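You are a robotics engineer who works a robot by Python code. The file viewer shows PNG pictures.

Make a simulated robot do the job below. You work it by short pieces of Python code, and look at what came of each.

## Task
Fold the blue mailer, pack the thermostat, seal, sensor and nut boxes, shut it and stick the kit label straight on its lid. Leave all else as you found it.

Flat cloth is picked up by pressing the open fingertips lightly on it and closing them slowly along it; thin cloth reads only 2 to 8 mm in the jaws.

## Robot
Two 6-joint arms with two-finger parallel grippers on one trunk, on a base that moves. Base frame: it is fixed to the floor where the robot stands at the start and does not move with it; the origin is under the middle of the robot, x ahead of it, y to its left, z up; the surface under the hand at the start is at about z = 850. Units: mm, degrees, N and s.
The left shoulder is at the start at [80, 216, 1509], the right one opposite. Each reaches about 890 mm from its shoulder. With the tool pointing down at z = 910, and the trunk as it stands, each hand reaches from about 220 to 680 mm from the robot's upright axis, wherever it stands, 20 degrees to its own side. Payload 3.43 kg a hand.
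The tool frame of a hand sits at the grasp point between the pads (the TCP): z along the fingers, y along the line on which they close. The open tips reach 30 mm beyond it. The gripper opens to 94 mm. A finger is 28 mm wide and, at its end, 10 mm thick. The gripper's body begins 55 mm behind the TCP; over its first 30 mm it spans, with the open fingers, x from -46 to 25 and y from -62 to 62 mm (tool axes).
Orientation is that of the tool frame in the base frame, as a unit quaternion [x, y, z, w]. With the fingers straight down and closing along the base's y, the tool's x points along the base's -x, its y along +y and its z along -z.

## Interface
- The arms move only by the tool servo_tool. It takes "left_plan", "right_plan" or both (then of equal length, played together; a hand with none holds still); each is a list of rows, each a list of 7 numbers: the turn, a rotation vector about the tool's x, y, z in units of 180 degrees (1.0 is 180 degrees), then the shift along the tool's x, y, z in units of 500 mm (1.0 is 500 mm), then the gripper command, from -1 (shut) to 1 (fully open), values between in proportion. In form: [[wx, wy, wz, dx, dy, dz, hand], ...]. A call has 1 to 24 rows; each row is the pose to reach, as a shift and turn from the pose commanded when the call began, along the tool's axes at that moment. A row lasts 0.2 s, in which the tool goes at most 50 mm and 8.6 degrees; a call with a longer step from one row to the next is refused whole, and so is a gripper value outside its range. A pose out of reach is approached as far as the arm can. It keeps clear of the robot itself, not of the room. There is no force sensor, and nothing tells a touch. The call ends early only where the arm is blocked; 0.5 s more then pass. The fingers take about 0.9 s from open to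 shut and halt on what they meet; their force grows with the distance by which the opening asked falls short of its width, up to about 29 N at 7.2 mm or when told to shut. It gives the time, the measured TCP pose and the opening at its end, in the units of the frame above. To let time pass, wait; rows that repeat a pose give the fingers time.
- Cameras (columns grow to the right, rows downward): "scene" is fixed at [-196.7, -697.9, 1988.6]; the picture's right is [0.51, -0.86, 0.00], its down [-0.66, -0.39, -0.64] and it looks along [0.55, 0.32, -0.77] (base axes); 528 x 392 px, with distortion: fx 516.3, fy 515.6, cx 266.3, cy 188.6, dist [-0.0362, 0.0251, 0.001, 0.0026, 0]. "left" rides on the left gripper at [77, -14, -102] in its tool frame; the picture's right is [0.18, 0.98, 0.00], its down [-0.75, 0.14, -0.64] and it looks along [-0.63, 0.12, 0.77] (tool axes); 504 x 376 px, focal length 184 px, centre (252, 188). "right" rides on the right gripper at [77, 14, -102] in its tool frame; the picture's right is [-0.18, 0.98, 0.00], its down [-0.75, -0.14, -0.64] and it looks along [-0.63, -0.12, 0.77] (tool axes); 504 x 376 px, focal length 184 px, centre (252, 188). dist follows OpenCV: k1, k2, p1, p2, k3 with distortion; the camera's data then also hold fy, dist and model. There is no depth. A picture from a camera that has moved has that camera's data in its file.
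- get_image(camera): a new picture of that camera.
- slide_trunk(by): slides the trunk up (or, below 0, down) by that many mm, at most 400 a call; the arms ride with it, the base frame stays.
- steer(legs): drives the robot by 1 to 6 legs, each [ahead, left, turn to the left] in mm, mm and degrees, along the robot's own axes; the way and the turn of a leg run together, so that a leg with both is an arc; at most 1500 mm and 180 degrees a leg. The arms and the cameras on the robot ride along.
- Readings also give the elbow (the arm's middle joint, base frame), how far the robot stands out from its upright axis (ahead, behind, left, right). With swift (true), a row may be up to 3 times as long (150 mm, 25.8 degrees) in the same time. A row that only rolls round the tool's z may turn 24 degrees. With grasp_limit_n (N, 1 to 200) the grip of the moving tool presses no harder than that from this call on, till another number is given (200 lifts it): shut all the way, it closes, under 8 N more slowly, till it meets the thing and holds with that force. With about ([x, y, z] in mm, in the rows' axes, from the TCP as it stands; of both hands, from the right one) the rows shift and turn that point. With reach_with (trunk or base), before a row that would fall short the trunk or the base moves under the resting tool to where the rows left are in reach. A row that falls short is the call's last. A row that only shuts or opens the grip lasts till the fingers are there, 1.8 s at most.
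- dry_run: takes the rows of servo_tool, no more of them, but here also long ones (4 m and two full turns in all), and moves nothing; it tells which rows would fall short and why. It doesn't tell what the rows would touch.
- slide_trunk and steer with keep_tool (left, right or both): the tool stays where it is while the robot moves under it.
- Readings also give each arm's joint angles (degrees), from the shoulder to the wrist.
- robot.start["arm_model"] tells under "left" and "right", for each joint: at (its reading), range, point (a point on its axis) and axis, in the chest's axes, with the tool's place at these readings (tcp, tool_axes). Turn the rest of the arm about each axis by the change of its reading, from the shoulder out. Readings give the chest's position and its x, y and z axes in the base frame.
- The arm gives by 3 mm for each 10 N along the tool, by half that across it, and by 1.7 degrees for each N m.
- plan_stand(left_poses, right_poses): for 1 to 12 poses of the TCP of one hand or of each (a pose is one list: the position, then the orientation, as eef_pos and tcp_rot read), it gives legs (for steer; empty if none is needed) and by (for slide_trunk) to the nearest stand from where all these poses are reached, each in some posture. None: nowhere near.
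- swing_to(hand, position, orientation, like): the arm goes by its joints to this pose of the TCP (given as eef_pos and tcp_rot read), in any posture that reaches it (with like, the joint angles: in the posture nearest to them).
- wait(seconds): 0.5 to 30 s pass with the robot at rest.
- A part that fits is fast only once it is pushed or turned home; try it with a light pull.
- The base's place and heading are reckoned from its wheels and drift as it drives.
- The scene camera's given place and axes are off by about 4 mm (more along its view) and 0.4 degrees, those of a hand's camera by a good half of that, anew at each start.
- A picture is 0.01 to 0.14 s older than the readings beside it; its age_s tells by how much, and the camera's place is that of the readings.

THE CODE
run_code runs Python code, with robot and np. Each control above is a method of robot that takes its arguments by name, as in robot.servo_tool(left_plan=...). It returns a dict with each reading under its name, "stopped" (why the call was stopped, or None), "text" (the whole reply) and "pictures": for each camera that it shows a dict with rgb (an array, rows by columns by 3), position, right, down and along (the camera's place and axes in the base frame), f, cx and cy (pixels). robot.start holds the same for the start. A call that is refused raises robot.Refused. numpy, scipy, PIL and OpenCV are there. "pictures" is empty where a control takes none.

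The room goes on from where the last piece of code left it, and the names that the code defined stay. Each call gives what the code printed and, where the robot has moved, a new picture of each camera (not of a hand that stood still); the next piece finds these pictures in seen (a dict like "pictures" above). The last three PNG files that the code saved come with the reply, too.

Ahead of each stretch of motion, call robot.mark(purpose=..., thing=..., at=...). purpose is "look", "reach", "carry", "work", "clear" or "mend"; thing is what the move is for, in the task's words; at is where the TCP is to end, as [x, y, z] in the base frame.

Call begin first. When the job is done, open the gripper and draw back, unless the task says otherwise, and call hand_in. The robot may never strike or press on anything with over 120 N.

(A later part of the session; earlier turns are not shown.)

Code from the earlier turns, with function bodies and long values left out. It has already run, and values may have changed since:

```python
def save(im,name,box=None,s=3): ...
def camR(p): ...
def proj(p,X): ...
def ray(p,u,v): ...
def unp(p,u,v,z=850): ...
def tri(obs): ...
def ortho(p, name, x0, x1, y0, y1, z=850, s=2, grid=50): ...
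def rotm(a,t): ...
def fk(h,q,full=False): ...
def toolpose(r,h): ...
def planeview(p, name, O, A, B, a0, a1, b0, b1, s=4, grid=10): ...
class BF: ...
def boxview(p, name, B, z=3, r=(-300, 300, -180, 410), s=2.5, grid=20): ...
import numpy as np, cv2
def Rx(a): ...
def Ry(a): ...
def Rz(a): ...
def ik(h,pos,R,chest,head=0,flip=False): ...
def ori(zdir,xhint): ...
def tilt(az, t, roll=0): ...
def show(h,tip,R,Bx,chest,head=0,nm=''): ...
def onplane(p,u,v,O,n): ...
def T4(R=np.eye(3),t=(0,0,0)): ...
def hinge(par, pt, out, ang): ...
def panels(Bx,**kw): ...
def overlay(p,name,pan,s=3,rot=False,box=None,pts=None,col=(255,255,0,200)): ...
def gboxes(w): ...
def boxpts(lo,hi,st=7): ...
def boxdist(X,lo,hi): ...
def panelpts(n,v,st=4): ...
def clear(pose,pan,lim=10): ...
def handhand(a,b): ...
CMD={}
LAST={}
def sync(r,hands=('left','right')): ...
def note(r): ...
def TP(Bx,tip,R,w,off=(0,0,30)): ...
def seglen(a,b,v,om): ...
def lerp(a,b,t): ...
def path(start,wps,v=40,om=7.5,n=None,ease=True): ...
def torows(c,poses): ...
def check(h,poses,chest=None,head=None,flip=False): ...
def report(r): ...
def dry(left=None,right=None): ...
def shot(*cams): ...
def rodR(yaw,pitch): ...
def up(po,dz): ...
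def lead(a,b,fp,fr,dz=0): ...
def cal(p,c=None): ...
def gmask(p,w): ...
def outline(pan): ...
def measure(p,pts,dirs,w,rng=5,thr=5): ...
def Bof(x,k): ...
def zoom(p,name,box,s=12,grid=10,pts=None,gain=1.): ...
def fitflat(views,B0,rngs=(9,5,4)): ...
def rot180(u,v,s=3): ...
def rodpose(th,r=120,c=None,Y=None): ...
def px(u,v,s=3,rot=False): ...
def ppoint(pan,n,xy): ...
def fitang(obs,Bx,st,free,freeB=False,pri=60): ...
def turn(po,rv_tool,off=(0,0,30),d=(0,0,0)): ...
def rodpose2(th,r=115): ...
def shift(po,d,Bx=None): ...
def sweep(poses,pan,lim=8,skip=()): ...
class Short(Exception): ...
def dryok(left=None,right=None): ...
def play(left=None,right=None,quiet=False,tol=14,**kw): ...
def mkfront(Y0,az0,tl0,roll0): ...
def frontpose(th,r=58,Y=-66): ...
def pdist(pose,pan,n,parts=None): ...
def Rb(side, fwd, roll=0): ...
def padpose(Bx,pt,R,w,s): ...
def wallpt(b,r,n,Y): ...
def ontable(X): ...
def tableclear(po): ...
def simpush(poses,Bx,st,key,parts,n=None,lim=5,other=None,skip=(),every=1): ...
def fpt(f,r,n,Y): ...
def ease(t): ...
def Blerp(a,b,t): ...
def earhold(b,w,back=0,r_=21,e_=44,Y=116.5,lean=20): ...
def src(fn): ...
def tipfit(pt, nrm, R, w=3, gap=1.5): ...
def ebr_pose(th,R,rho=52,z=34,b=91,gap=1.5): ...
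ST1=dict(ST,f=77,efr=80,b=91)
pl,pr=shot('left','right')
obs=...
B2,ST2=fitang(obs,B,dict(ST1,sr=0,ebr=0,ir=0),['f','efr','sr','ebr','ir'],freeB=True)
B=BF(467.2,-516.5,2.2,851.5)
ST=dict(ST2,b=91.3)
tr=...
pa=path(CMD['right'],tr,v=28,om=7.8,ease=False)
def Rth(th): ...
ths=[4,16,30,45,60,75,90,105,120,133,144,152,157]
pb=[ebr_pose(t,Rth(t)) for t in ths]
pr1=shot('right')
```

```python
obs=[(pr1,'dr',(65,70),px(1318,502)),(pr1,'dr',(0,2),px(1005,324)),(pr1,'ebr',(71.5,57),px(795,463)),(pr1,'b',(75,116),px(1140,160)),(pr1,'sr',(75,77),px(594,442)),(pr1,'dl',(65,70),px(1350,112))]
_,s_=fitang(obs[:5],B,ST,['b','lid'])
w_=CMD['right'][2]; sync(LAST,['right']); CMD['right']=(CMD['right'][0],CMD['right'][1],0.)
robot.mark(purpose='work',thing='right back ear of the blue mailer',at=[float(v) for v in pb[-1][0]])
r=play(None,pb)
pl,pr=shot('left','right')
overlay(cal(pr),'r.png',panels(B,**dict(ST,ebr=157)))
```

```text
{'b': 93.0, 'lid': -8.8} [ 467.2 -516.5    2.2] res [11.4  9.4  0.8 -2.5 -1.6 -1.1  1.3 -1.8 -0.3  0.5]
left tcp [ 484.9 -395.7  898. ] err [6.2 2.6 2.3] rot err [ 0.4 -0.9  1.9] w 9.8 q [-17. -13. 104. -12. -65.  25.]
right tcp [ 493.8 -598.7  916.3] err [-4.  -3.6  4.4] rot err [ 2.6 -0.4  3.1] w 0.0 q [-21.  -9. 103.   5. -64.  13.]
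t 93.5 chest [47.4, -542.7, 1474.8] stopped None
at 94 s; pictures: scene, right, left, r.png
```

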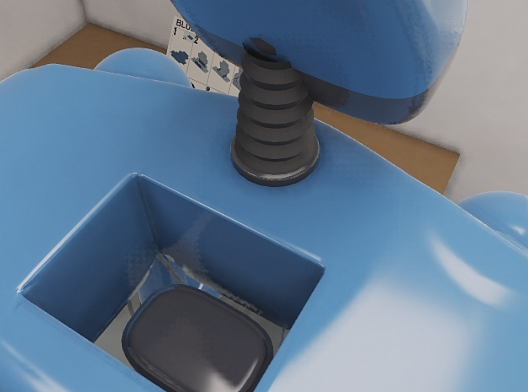

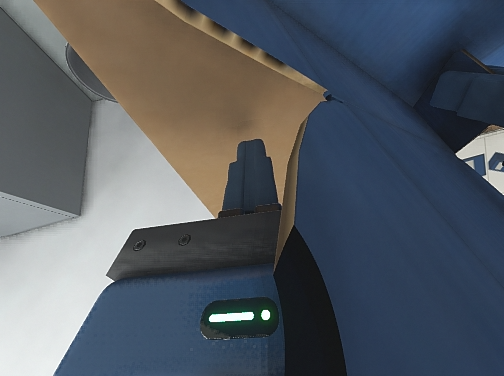

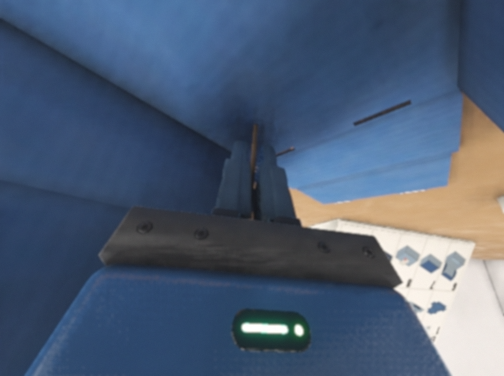

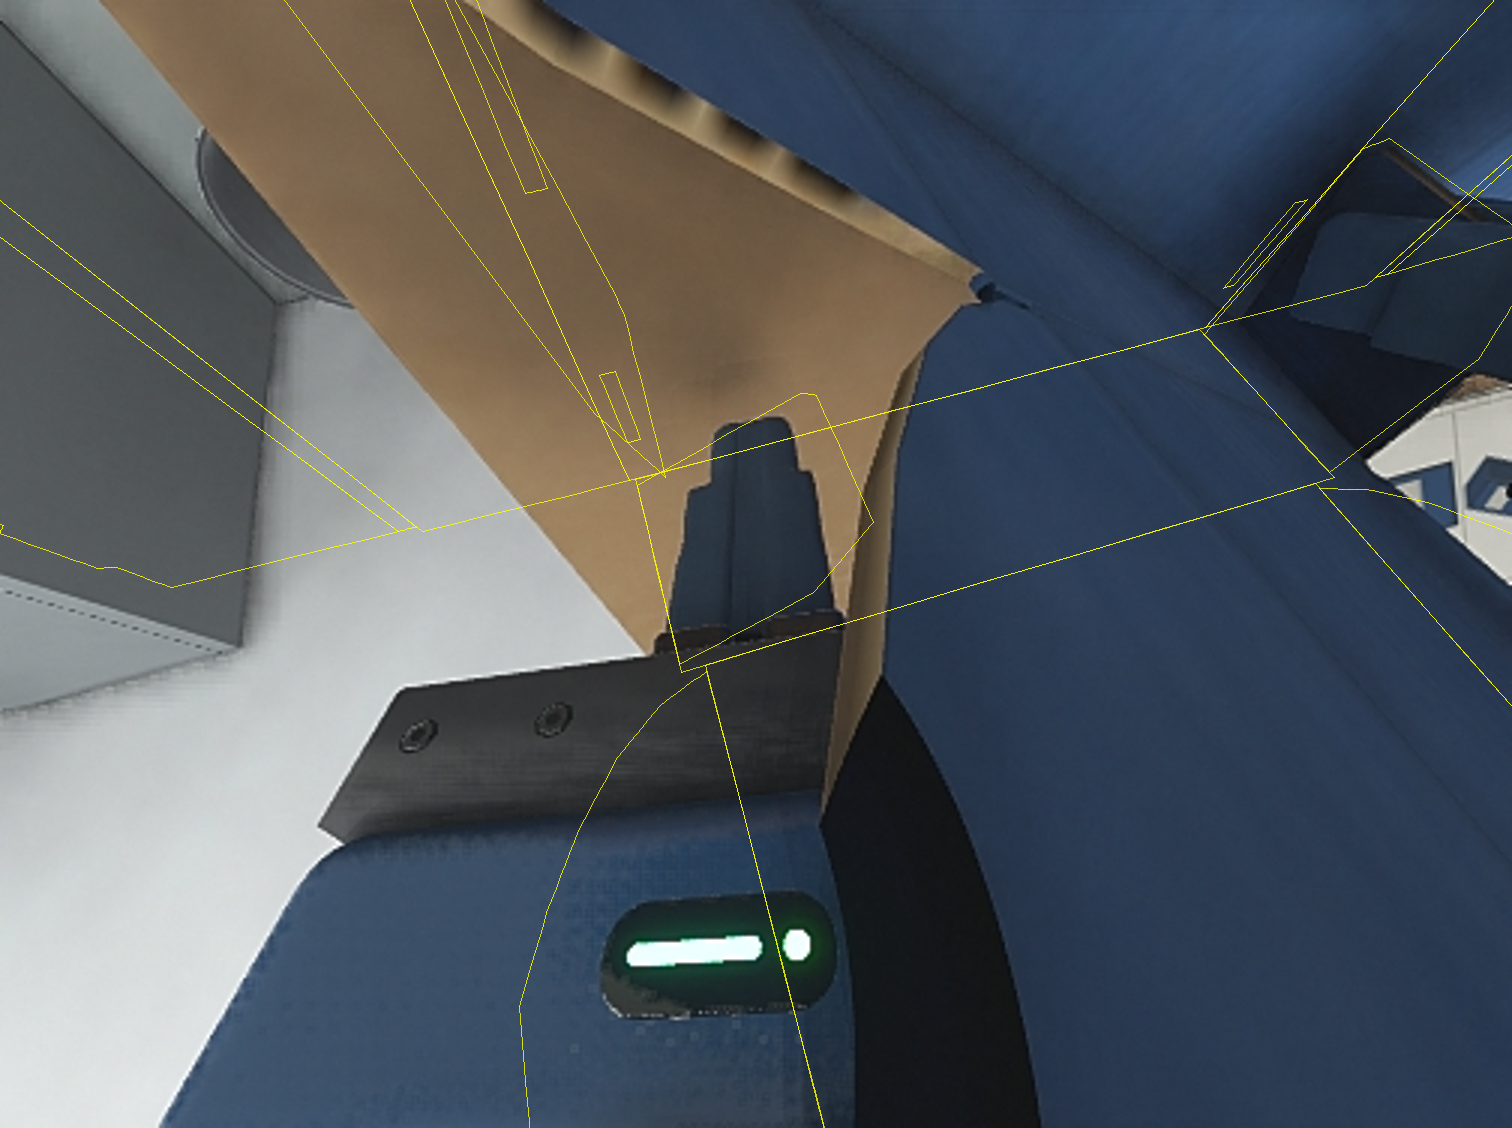

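```python
print(LAST['text'])
save(np.clip(pl['rgb']*1.5,0,255).astype(np.uint8),'l.png'); save(np.clip(pr['rgb']*1.5,0,255).astype(np.uint8),'r.png')
```

```text
time: 93.5
left_eef_pos: [484.9, -395.7, 898.0]
left_tcp_rot: [-0.046, 0.969, 0.014, 0.241]
left_gripper_width: 9.8
left_joint angles: [-16.9, -13.1, 0.0, 103.5, -11.5, -64.8, 24.6]
left_elbow: [86.2, -313.2, 1113.6]
right_eef_pos: [493.8, -598.7, 916.3]
right_tcp_rot: [-0.06, 0.965, 0.116, 0.229]
right_gripper_width: 0.0
right_joint angles: [-21.2, -9.4, 0.0, 102.9, 4.9, -64.2, 13.2]
right_elbow: [109.3, -764.6, 1108.8]
right joints allow a turn about the tool's z of: [150.0, -190.0]
trunk travel left (down, up): [-807.0, 33.0]
robot x, y, heading: [53.4, -544.3, 0.2]
stands out: [469.0, 349.0, 335.0, 329.0]
chest position: [47.4, -542.7, 1474.8]
chest axes: [[1.0, 0.0032, 0.0011], [-0.0032, 1.0, 0.0009], [-0.0011, -0.0009, 1.0]]
at 94 s; pictures: l.png, r.png
```

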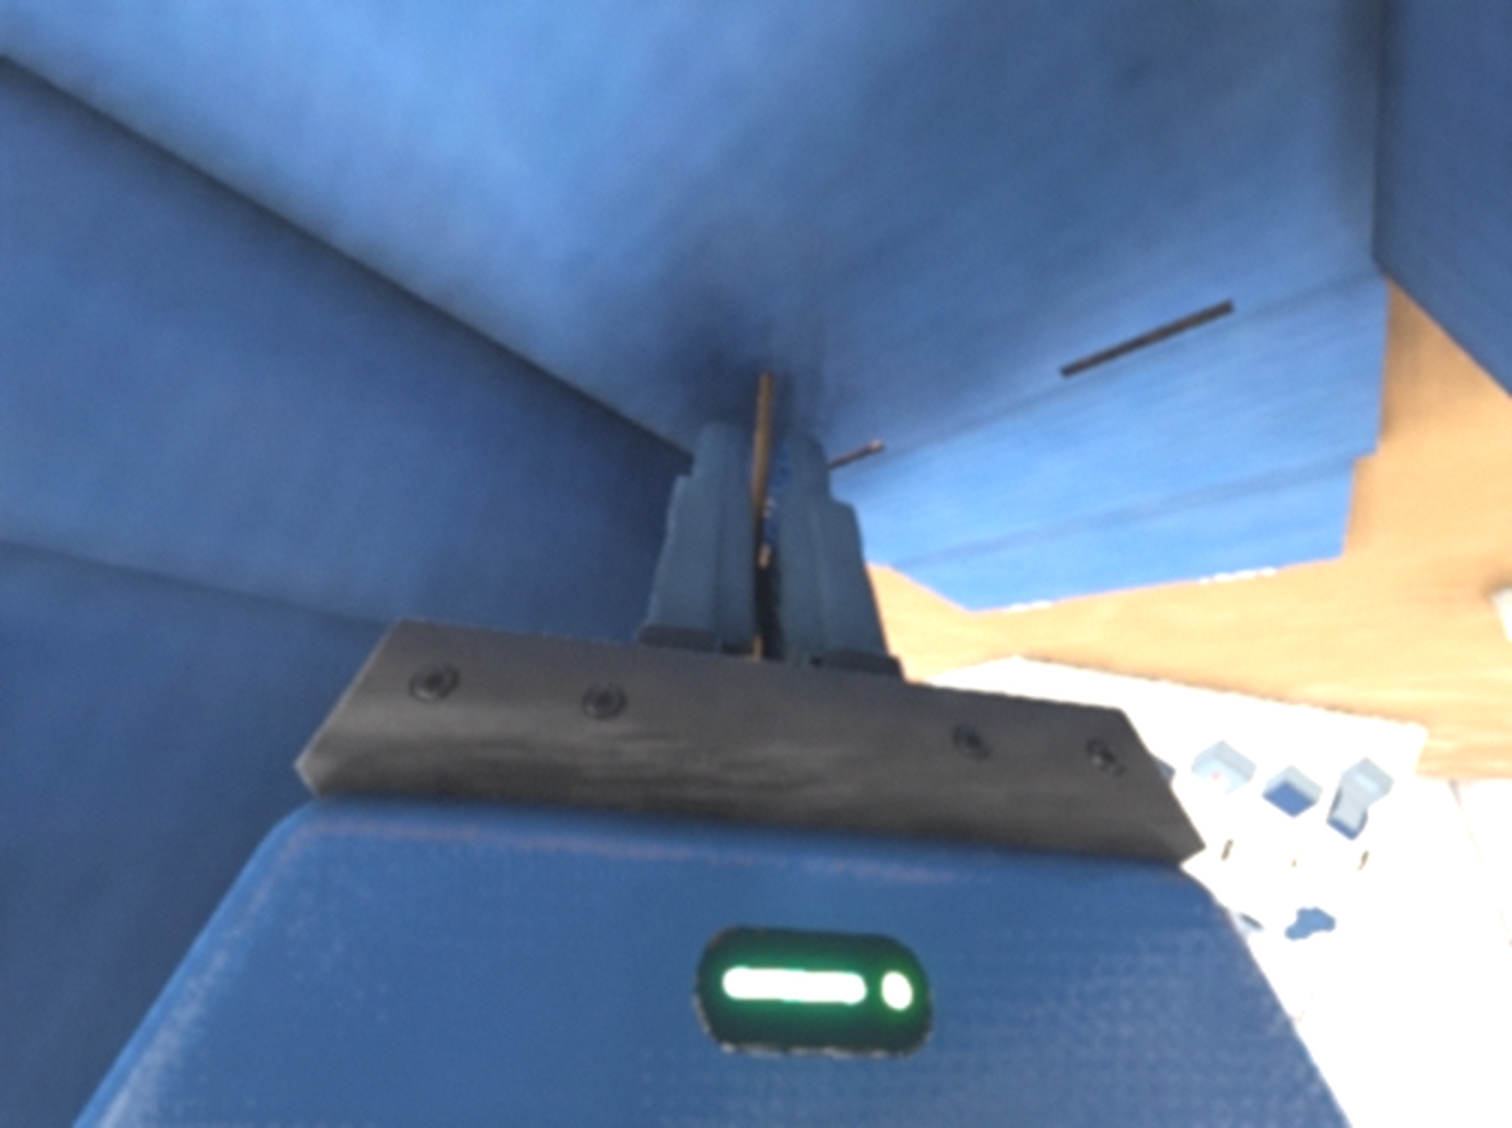

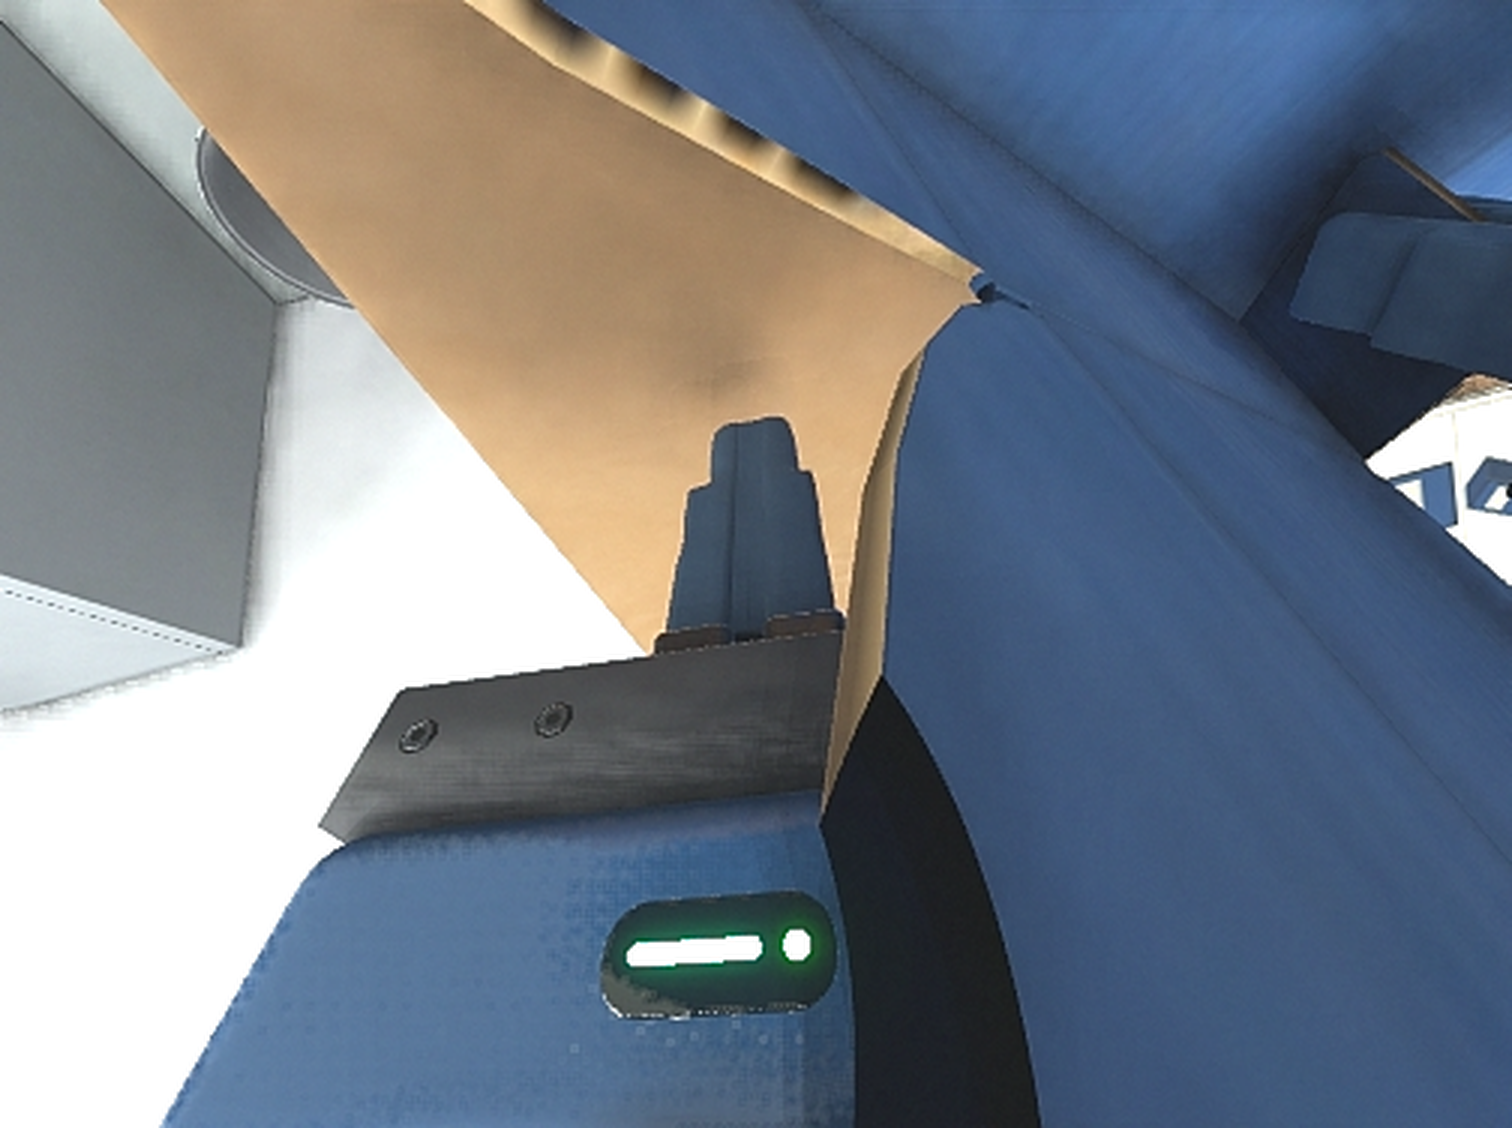

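```python
obs=[(pl,'base',(-56,111.5,1.5),px(1233,305)),(pl,'base',(-25,111.5,1.5),px(1062,373)),(pl,'base',(25,111.5,1.5),px(883,445)),(pl,'sl',(75,77),px(1376,452)),(pl,'il',(73,70.5),px(1343,557)),(pl,'il',(73,-70.5),px(972,612)),
(pr,'b',(75,116),px(1365,460)),(pr,'b',(0,116),px(1240,320)),(pr,'b',(75,-116),px(985,288)),(pr,'dr',(16,8),px(915,355)),(pr,'ebr',(48,69),px(490,0))]
pan=panels(B,**ST)
for n in ['sl','il']:
    print(n,[B.b(ppoint(pan,n,xy)).round() for xy in [(75,77),(73,70.5)]])
B3,ST3=fitang(obs[:-1],BF(400,-450,-40,851.5),dict(ST,ebr=0,dr=0),['b','dr'],freeB=True,pri=200)
overlay(cal(pr),'r.png',panels(B3,**ST3),s=2);overlay(cal(pl),'l.png',panels(B3,**ST3),s=2)
```

```text
sl [array([-77., 193.,   1.]), array([-71., 192.,   1.])]
il [array([-77., 274.,   1.]), array([-70., 272.,   1.])]
{'b': 89.8, 'dr': -22.0} [ 415.9 -439.5  -31.2] res [ 0.8 -2.4  1.6 -2.1  0.  -1.1 -1.6 -2.3 -1.5 -2.4 -0.6 -1.1 -0.3  4.3 -2.5  1.7 -2.  -0.8  4.5  2.5]
at 94 s; pictures: r.png, l.png
```

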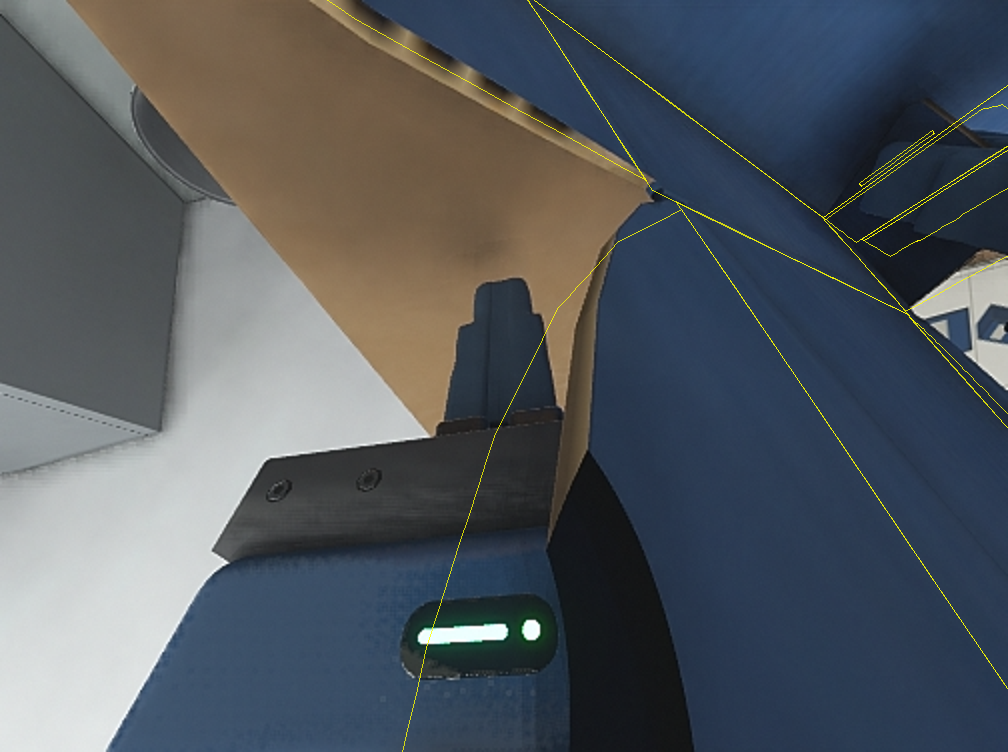

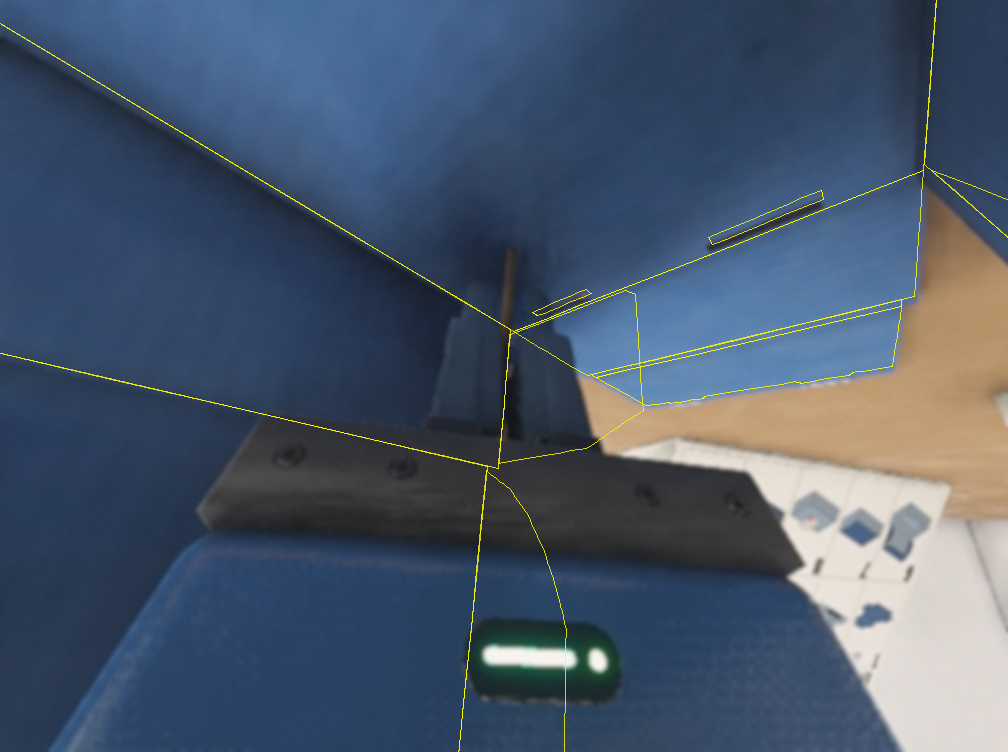

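```python
c=cal(pr)
print('cam in box',B3.b(c['position']).round(), 'tip',B3.b(toolpose(LAST,'right')[0]+toolpose(LAST,'right')[1][:,2]*30).round())
for th in (-10,0,10,20,30,45):
    pan=panels(B3,**dict(ST3,ebr=th))
    print(th,[(proj(c,ppoint(pan,'ebr',xy))*3).round() for xy in [(0,72.5),(15,71.4),(30,70.3),(48,69)]])
pan=panels(B3,**dict(ST3,ebr=0,dr=0,ebl=123))
Rm=toolpose(LAST,'right'); Lm=toolpose(LAST,'left')
for lid in (0,-5,-10):
  for dr in (0,-20,-40):
    pan=panels(B3,**dict(ST3,ebr=0,dr=dr,ebl=123,lid=lid))
    print(lid,dr,clear((Rm[0],Rm[1],0),pan,6),{k:v for k,v in clear((Lm[0],Lm[1],9.8),pan,6).items() if 'ebl' not in k}, [(proj(c,ppoint(pan,'dr',xy))*3).round() for xy in [(0,2),(16,8),(31,19),(45,35),(0,60)]])
```

```text
cam in box [  60. -173.  122.] tip [156. -83.  39.]
-10 [array([968., 270.]), array([860., 242.]), array([727., 208.]), array([518., 154.])]
0 [array([968., 270.]), array([875., 218.]), array([750., 149.]), array([530.,  26.])]
10 [array([968., 270.]), array([894., 194.]), array([786.,  85.]), array([ 572., -134.])]
20 [array([968., 270.]), array([916., 171.]), array([837.,  19.]), array([ 656., -325.])]
30 [array([968., 270.]), array([942., 151.]), array([899., -42.]), array([ 792., -531.])]
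45 [array([968., 270.]), array([983., 127.]), array([1008., -114.]), array([1080., -792.])]
0 0 {'body/lid': -4.3, 'body2/lid': -11.8, 'body/dr': -0.4, 'body2/dr': -19.0, 'cam/dr': -25.4, 'wrist/dr': -25.4} {'cam/f': 2.4, 'body/lid': -5.4, 'body2/lid': -1.2} [array([1021.,  313.]), array([963., 314.]), array([906., 363.]), array([845., 537.]), array([1366.,  820.])]
0 -20 {'body/lid': -4.3, 'body2/lid': -11.8, 'body/dr': -0.4, 'body2/dr': -23.3, 'cam/dr': -13.5, 'wrist/dr': -25.7} {'cam/f': 2.4, 'body/lid': -5.4, 'body2/lid': -1.2} [array([1021.,  313.]), array([929., 357.]), array([839., 453.]), array([743., 647.]), array([1366.,  820.])]
0 -40 {'body/lid': -4.3, 'body2/lid': -11.8, 'body/dr': -0.4, 'body2/dr': -26.2, 'cam/dr': 1.6, 'wrist/dr': -19.6} {'cam/f': 2.4, 'body/lid': -5.4, 'body2/lid': -1.2} [array([1021.,  313.]), array([915., 393.]), array([824., 512.]), array([743., 692.]), array([1366.,  820.])]
-5 0 {'body/lid': -7.5, 'body2/lid': -15.1, 'body/dr': -3.6, 'body2/dr': -24.1, 'cam/dr': -24.3, 'wrist/dr': -29.0} {'cam/f': 2.4, 'body/lid': -2.8, 'body2/lid': 4.0} [array([1020.,  314.]), array([957., 319.]), array([891., 378.]), array([810., 564.]), array([1286.,  827.])]
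-5 -20 {'body/lid': -7.5, 'body2/lid': -15.1, 'body/dr': -3.6, 'body2/dr': -25.9, 'cam/dr': -11.0, 'wrist/dr': -21.1} {'cam/f': 2.4, 'body/lid': -2.8, 'body2/lid': 4.0} [array([1020.,  314.]), array([923., 358.]), array([826., 455.]), array([719., 644.]), array([1286.,  827.])]
-5 -40 {'body/lid': -7.5, 'body2/lid': -15.1, 'body/dr': -3.6, 'body2/dr': -26.2, 'cam/dr': 4.7, 'wrist/dr': -16.5} {'cam/f': 2.4, 'body/lid': -2.8, 'body2/lid': 4.0} [array([1020.,  314.]), array([908., 391.]), array([810., 506.]), array([722., 676.]), array([1286.,  827.])]
-10 0 {'body/lid': -10.7, 'body2/lid': -19.1, 'wrist/lid': -0.0, 'body/dr': -6.1, 'body2/dr': -25.5, 'cam/dr': -21.4, 'wrist/dr': -26.1} {'cam/f': 2.4, 'body/lid': -1.1} [array([1019.,  315.]), array([952., 324.]), array([876., 391.]), array([778., 583.]), array([1215.,  827.])]
-10 -20 {'body/lid': -10.7, 'body2/lid': -19.1, 'wrist/lid': -0.0, 'body/dr': -6.1, 'body2/dr': -26.2, 'cam/dr': -8.2, 'wrist/dr': -16.2} {'cam/f': 2.4, 'body/lid': -1.1} [array([1019.,  315.]), array([917., 359.]), array([813., 456.]), array([698., 638.]), array([1215.,  827.])]
-10 -40 {'body/lid': -10.7, 'body2/lid': -19.1, 'wrist/lid': -0.0, 'body/dr': -6.2, 'body2/dr': -26.2, 'wrist/dr': -13.4} {'cam/f': 2.4, 'body/lid': -1.1} [array([1019.,  315.]), array([901., 388.]), array([798., 499.]), array([704., 660.]), array([1215.,  827.])]
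at 94 s; pictures: none, as the robot has not moved
```

```python
B=B3; ST=dict(ST3,ebr=0,dr=5,ebl=123,lid=-5,b=90)
def earframe(b,th,side=-1):
    # back ear frame in box coords: hinge foot, e (to tip), u (up), n (outer face normal)
    tb=np.radians(b); u=np.array([np.cos(tb),0,np.sin(tb)]); nin=np.array([-np.sin(tb),0,np.cos(tb)])
    t=np.radians(th); y=np.array([0,side,0.])
    e=y*np.cos(t)+nin*np.sin(t); n=y*np.sin(t)-nin*np.cos(t)
    return np.array([77,116*side,1.2]),e,u,n
def cage(Bx,b,th,lam,w,rho=44,r_=30,back=0):
    h,e,u,n=earframe(b,th); l=np.radians(lam)
    z=-e*np.sin(l)-u*np.cos(l); x=e*np.cos(l)-u*np.sin(l); R=np.c_[x,np.cross(z,x),z]
    return TP(Bx,h+e*rho+u*r_-z*back,R,w)
pre=cage(B,90,0,48,44,back=62)
Rm=toolpose(LAST,'right'); c0=(CMD['right'][0],CMD['right'][1],0)
w1=shift(c0,[0,-60,0],B); w2=shift(lerp(c0,pre,.25),[18,-85,8],B); w3=shift(lerp(c0,pre,.65),[12,-52,8],B)
pa=path(c0,[w1,w2,w3,pre],v=28,om=7.8)
for i,po in enumerate(pa): print(i,B.b(po[0]+po[1][:,2]*30).round(),round(po[2]),clear(po,panels(B,**ST),14),tableclear(po))
print(dryok(None,pa)); print(check('right',pa[::2]+[pre,cage(B,90,0,48,44)]))
```

```text
0 [159. -94.  34.] 0 {'body/lid': -7.0, 'body2/lid': -13.2, 'cam/lid': 13.7, 'wrist/lid': 7.1, 'body/dr': -4.3, 'body2/dr': -23.8, 'cam/dr': -23.9, 'wrist/dr': -31.5} 26.7
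1 [ 159. -121.   34.] 0 {'body/lid': 6.2, 'body2/lid': 7.6, 'body/dr': -6.5, 'body2/dr': -22.5, 'cam/dr': -10.2, 'wrist/dr': -18.6} 26.7
2 [ 159. -147.   37.] 2 {'body/dr': -4.4, 'body2/dr': -16.5, 'cam/dr': 12.0, 'wrist/dr': 3.4} 28.9
3 [ 158. -172.   44.] 6 {'body/dr': 8.4, 'body2/dr': 7.0} 37.2
4 [ 157. -195.   52.] 11 {} 47.1
5 [ 144. -201.   57.] 17 {} 51.9
6 [ 131. -207.   62.] 23 {} 56.6
7 [ 117. -212.   67.] 29 {} 59.8
8 [ 101. -210.   70.] 35 {} 71.1
9 [  84. -207.   72.] 41 {} 61.6
10 [  77. -206.   73.] 44 {} 62.8
(True, 'every row is in reach')
right 8 rows; d max 483 min margin 30.5 q min [-22. -30. 103.   1. -76. -84.] max [ 17. -10. 117.  48. -62.  18.] step 30.0
[[-22.04519534  -9.6353729  102.8652144    0.60253161 -65.07870851  17.60725972]
 [-14.19954546 -16.46525972 108.88058109   5.59853203 -63.9470902    6.85454257]
 [  0.57375575 -23.03425851 114.51122803  20.07668284 -63.66435517 -22.69173565]
 [  8.89089573 -27.24501979 116.52612935  33.05225799 -65.98288431 -48.53016198]
 [ 14.95850338 -29.49098511 116.52354731  42.92539039 -71.74193677 -70.62429206]
 [ 16.84900664 -30.28371684 115.73396187  47.79916955 -76.14706441 -83.56344512]
 [ 16.84900664 -30.28371684 115.73396187  47.79916955 -76.14706441 -83.56344512]
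 [  2.55741349 -26.02679908 105.71426661  47.6092484  -61.79041196 -77.89955295]]
at 94 s; pictures: scene
```

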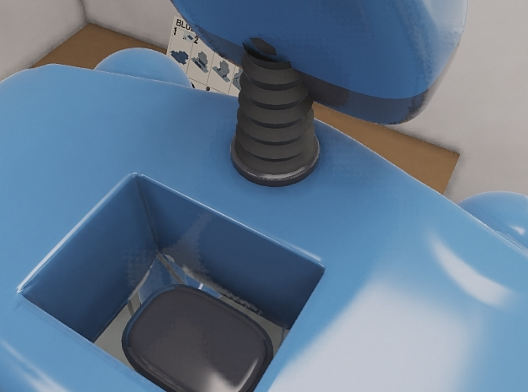

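```python
robot.mark(purpose='mend',thing='right back ear of the blue mailer',at=[float(v) for v in pre[0]])
pa=path(c0,[shift(c0,[0,-12,2],B),w1,w2,w3,pre],v=26,om=7.8)
k=[i for i,po in enumerate(pa) if B.b(po[0]+po[1][:,2]*30)[1]<-190][0]+1
L1=shift(CMD['left'],[0,0,4])
r=play([CMD['left']]*2+[lerp(CMD['left'],L1,.5),L1],pa[:k])
pl,pr=shot('left','right')
overlay(cal(pr),'r.png',panels(B,**ST));overlay(cal(pl),'l.png',panels(B,**ST),s=2)
```

```text
left tcp [ 479.9 -398.1  899.8] err [1.2 0.2 0.1] rot err [-0.   0.3 -0.1] w 6.6 q [-17. -14. 104. -10. -66.  23.]
right tcp [ 438.  -694.1  927.4] err [ 0.6 -0.1  0.3] rot err [-0.  -0.1 -0.3] w 10.0 q [ -1. -23. 114.  19. -63. -20.]
t 95.8 chest [50.3, -540.9, 1476.0] stopped None
at 96 s; pictures: scene, right, left, r.png, l.png
```

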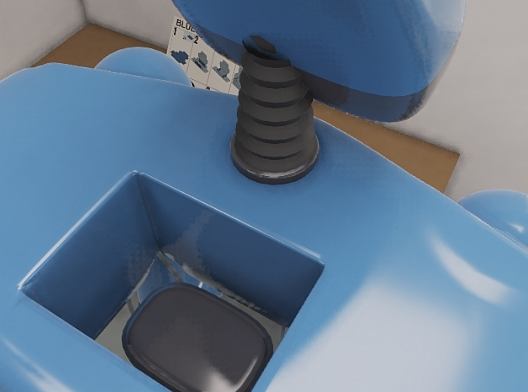

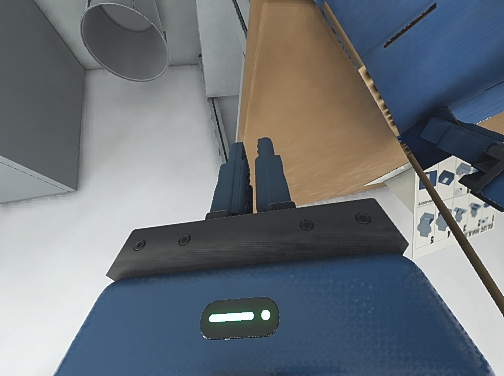

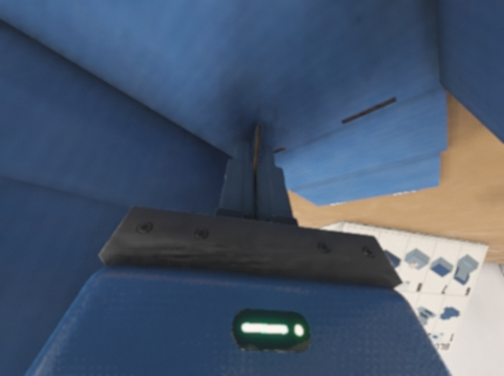

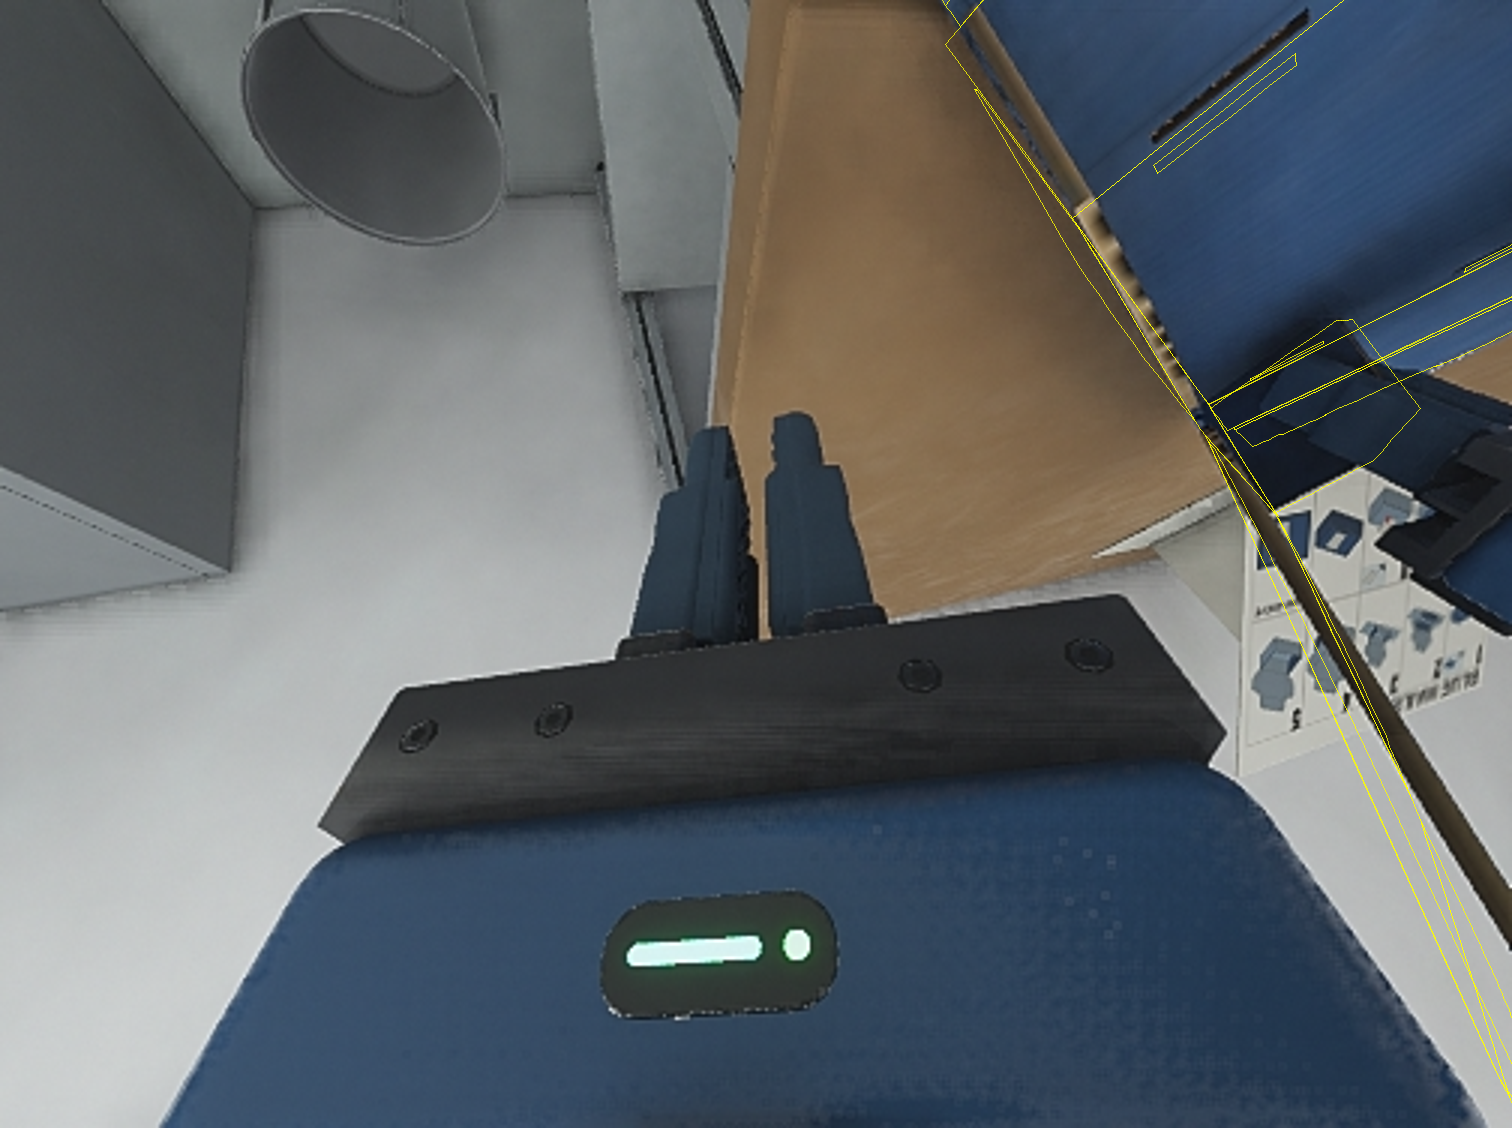

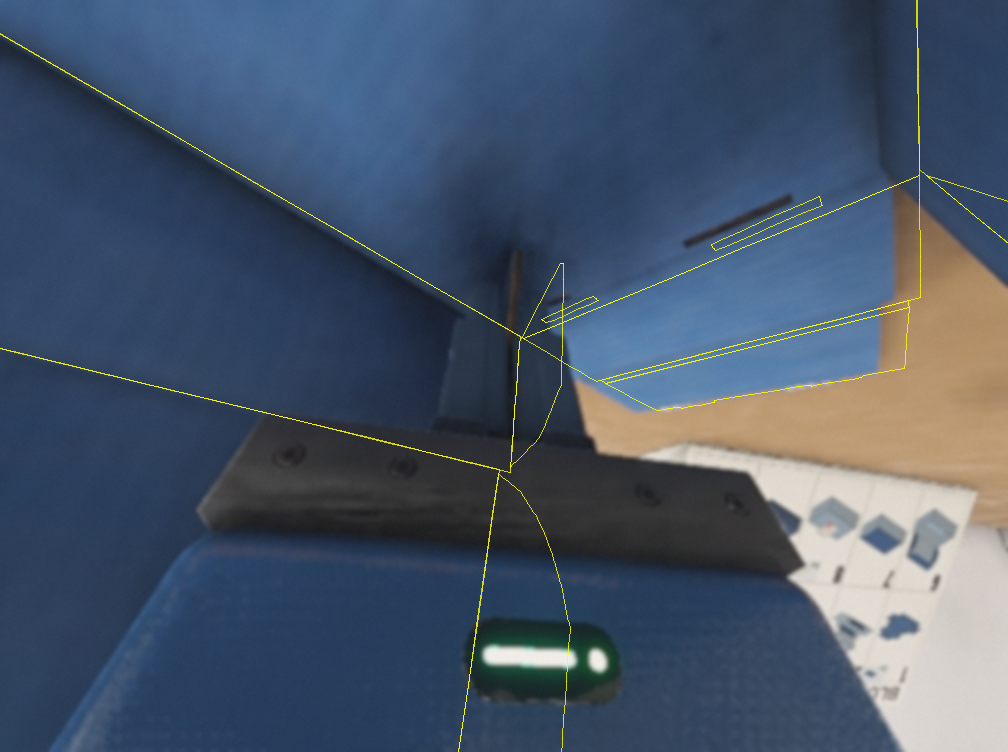

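```python
obs=[(pl,'base',(-56,111.5,1.5),px(791,198,2)),(pl,'base',(-25,111.5,1.5),px(685,245,2)),(pl,'sl',(75,77),px(893,302,2)),(pl,'il',(73,70.5),px(877,372,2)),(pl,'il',(73,-70.5),px(643,411,2)),
(pr,'base',(25,-111.5,1.5),px(1307,15)),(pr,'base',(56,-111.5,1.5),px(1153,138)),(pr,'b',(75,116),px(1272,512)),(pr,'b',(75,-116),px(1198,408)),(pr,'ebr',(71.5,57),px(1085,205)),(pl,'ebl',(71.5,-7),px(516,252,2))]
print((np.c_[pan['ebl'][0],np.ones(6)]@np.linalg.inv(pan['ebl'][1]).T)[:,:2].round())
B4,ST4=fitang(obs,B,dict(ST),['b','ebr','ebl'],freeB=True,pri=200)
overlay(cal(pr),'r.png',panels(B4,**ST4));overlay(cal(pl),'l.png',panels(B4,**ST4),s=2)
zoom(pr,'z.png',(300,0,504,200),s=6,gain=1.4)
```

```text
[[  0.  -3.]
 [ 67.  -3.]
 [ 72.  -7.]
 [ 71. -57.]
 [ 48. -69.]
 [  0. -72.]]
{'b': 90.2, 'ebr': 0.4, 'ebl': 128.9} [ 412.  -449.4  -33.2] res [ 1.3 -0.6  1.1 -0.9 -1.1 -2.7 -0.6 -2.  -3.3 -1.1  0.3  2.1  1.1  1.2 -2.9  2.3  1.7  1.4  0.2  0.3  0.2 -1.5]
at 96 s; pictures: r.png, l.png, z.png
```

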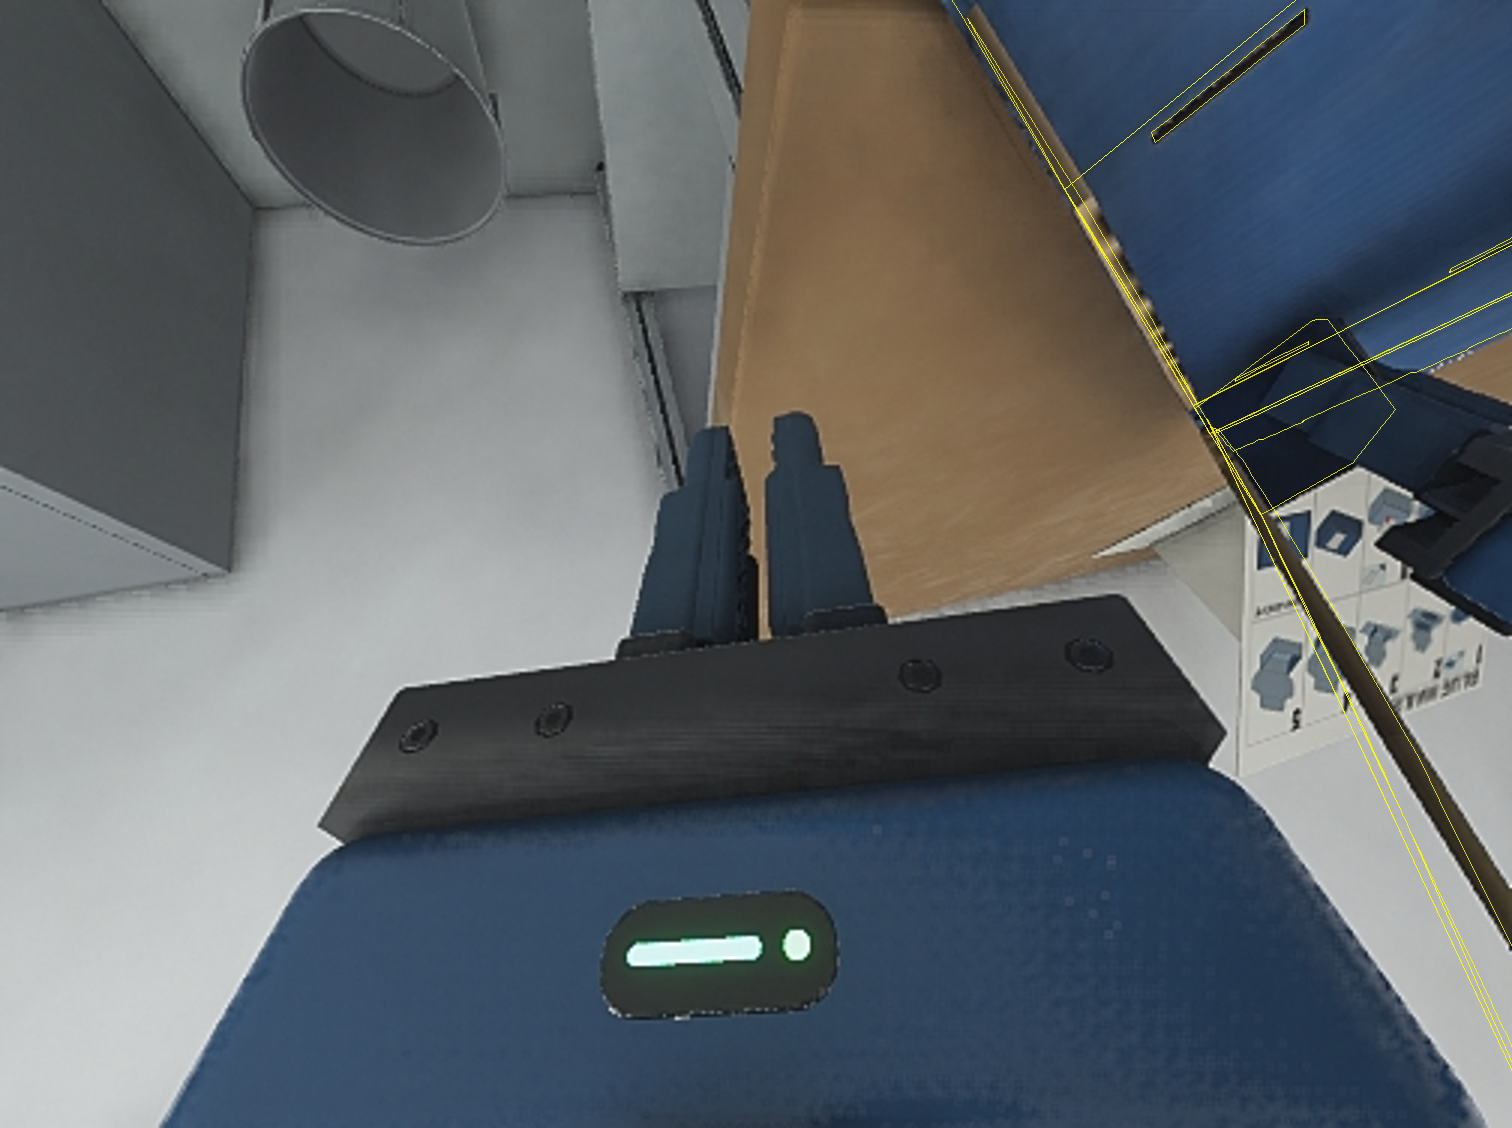

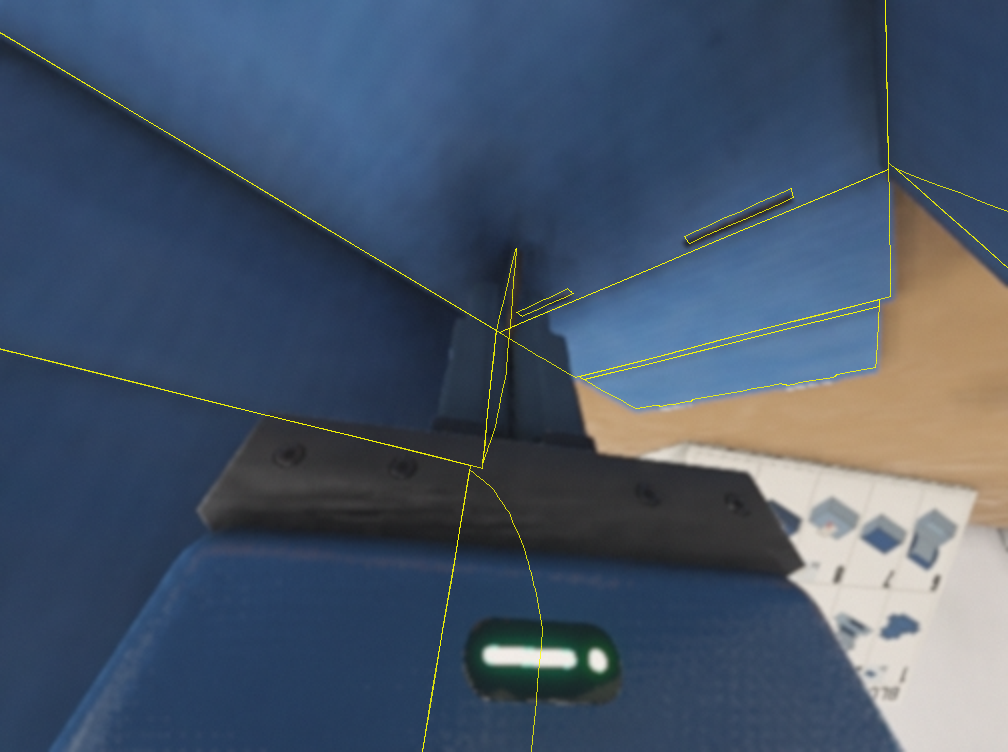

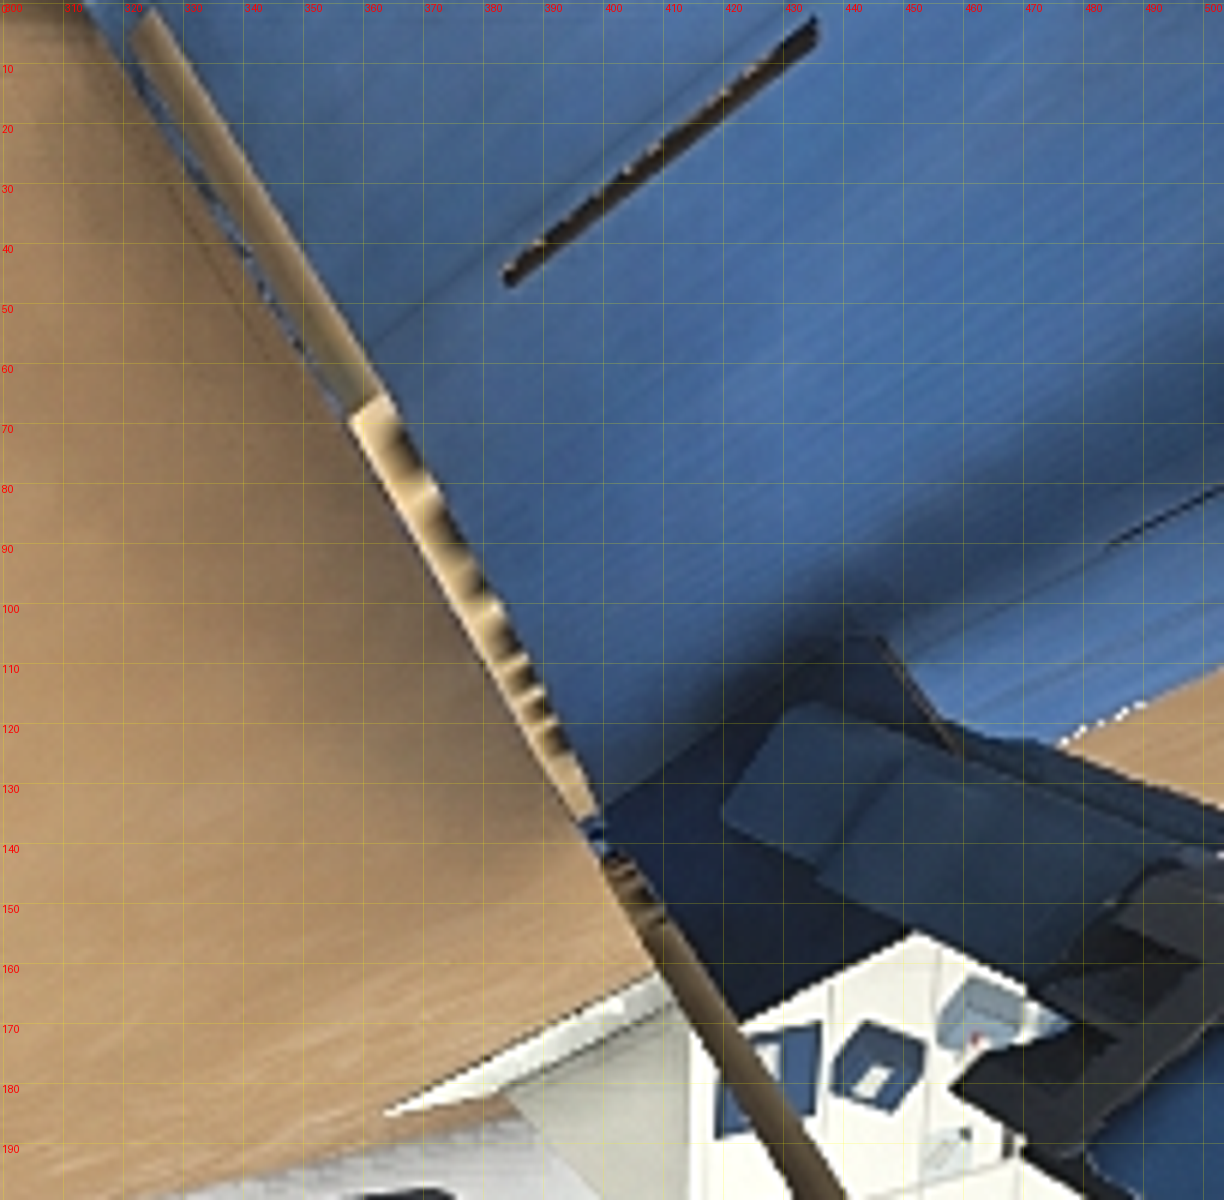

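```python
B=B4; ST=dict(ST4,lid=0,dr=0,ebr=1)
c0=CMD['right']
pre=cage(B,90,1,48,40,back=62); g=cage(B,90,1,48,30)
w3=shift(lerp(c0,pre,.55),[6,-14,2],B); w3=(w3[0],w3[1],36)
pa=path(c0,[w3,pre,lerp(pre,g,.6),g],v=26,om=7.8)
pa+=[(g[0],g[1],5.5)]
for i,po in enumerate(pa): print(i,B.b(po[0]+po[1][:,2]*30).round(),round(po[2]),clear(po,panels(B,**ST),14))
robot.mark(purpose='mend',thing='right back ear of the blue mailer',at=[float(v) for v in g[0]])
r=play(None,pa)
pl,pr=shot('left','right')
overlay(cal(pr),'r.png',panels(B,**ST))
```

```text
0 [ 155. -181.   53.] 15 {}
1 [ 141. -191.   58.] 24 {}
2 [ 127. -201.   63.] 32 {}
3 [ 111. -206.   67.] 37 {}
4 [  92. -206.   70.] 39 {}
5 [  75. -204.   71.] 40 {}
6 [  76. -186.   55.] 36 {}
7 [  76. -168.   38.] 32 {}
8 [  76. -160.   31.] 30 {'f+/ebr': 13.6, 'f-/ebr': 13.9, 'g+/ebr': 13.5, 'g-/ebr': 14.0}
9 [  76. -160.   31.] 6 {'f+/ebr': 1.3, 'f-/ebr': 1.6, 'g+/ebr': 1.3, 'g-/ebr': 1.7}
Traceback (most recent call last):
  File "code83", line 10, in <module>
    r=play(None,pa)
  File "code39", line 13, in play
    if not okk: raise Short('dry run: '+t)
                ^^^^^^^^^^^^^^^^^^^^^^^^^^
Short: dry run: right hand would fall short: row 5, 6 (row 5: the arm would meet the robot's body; short by 16.0 mm and 7.0 degrees; another posture of the arm reaches the last pose; with reach_with the robot looks for a place from which the rows are in reach)
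at 96 s; pictures: scene
```

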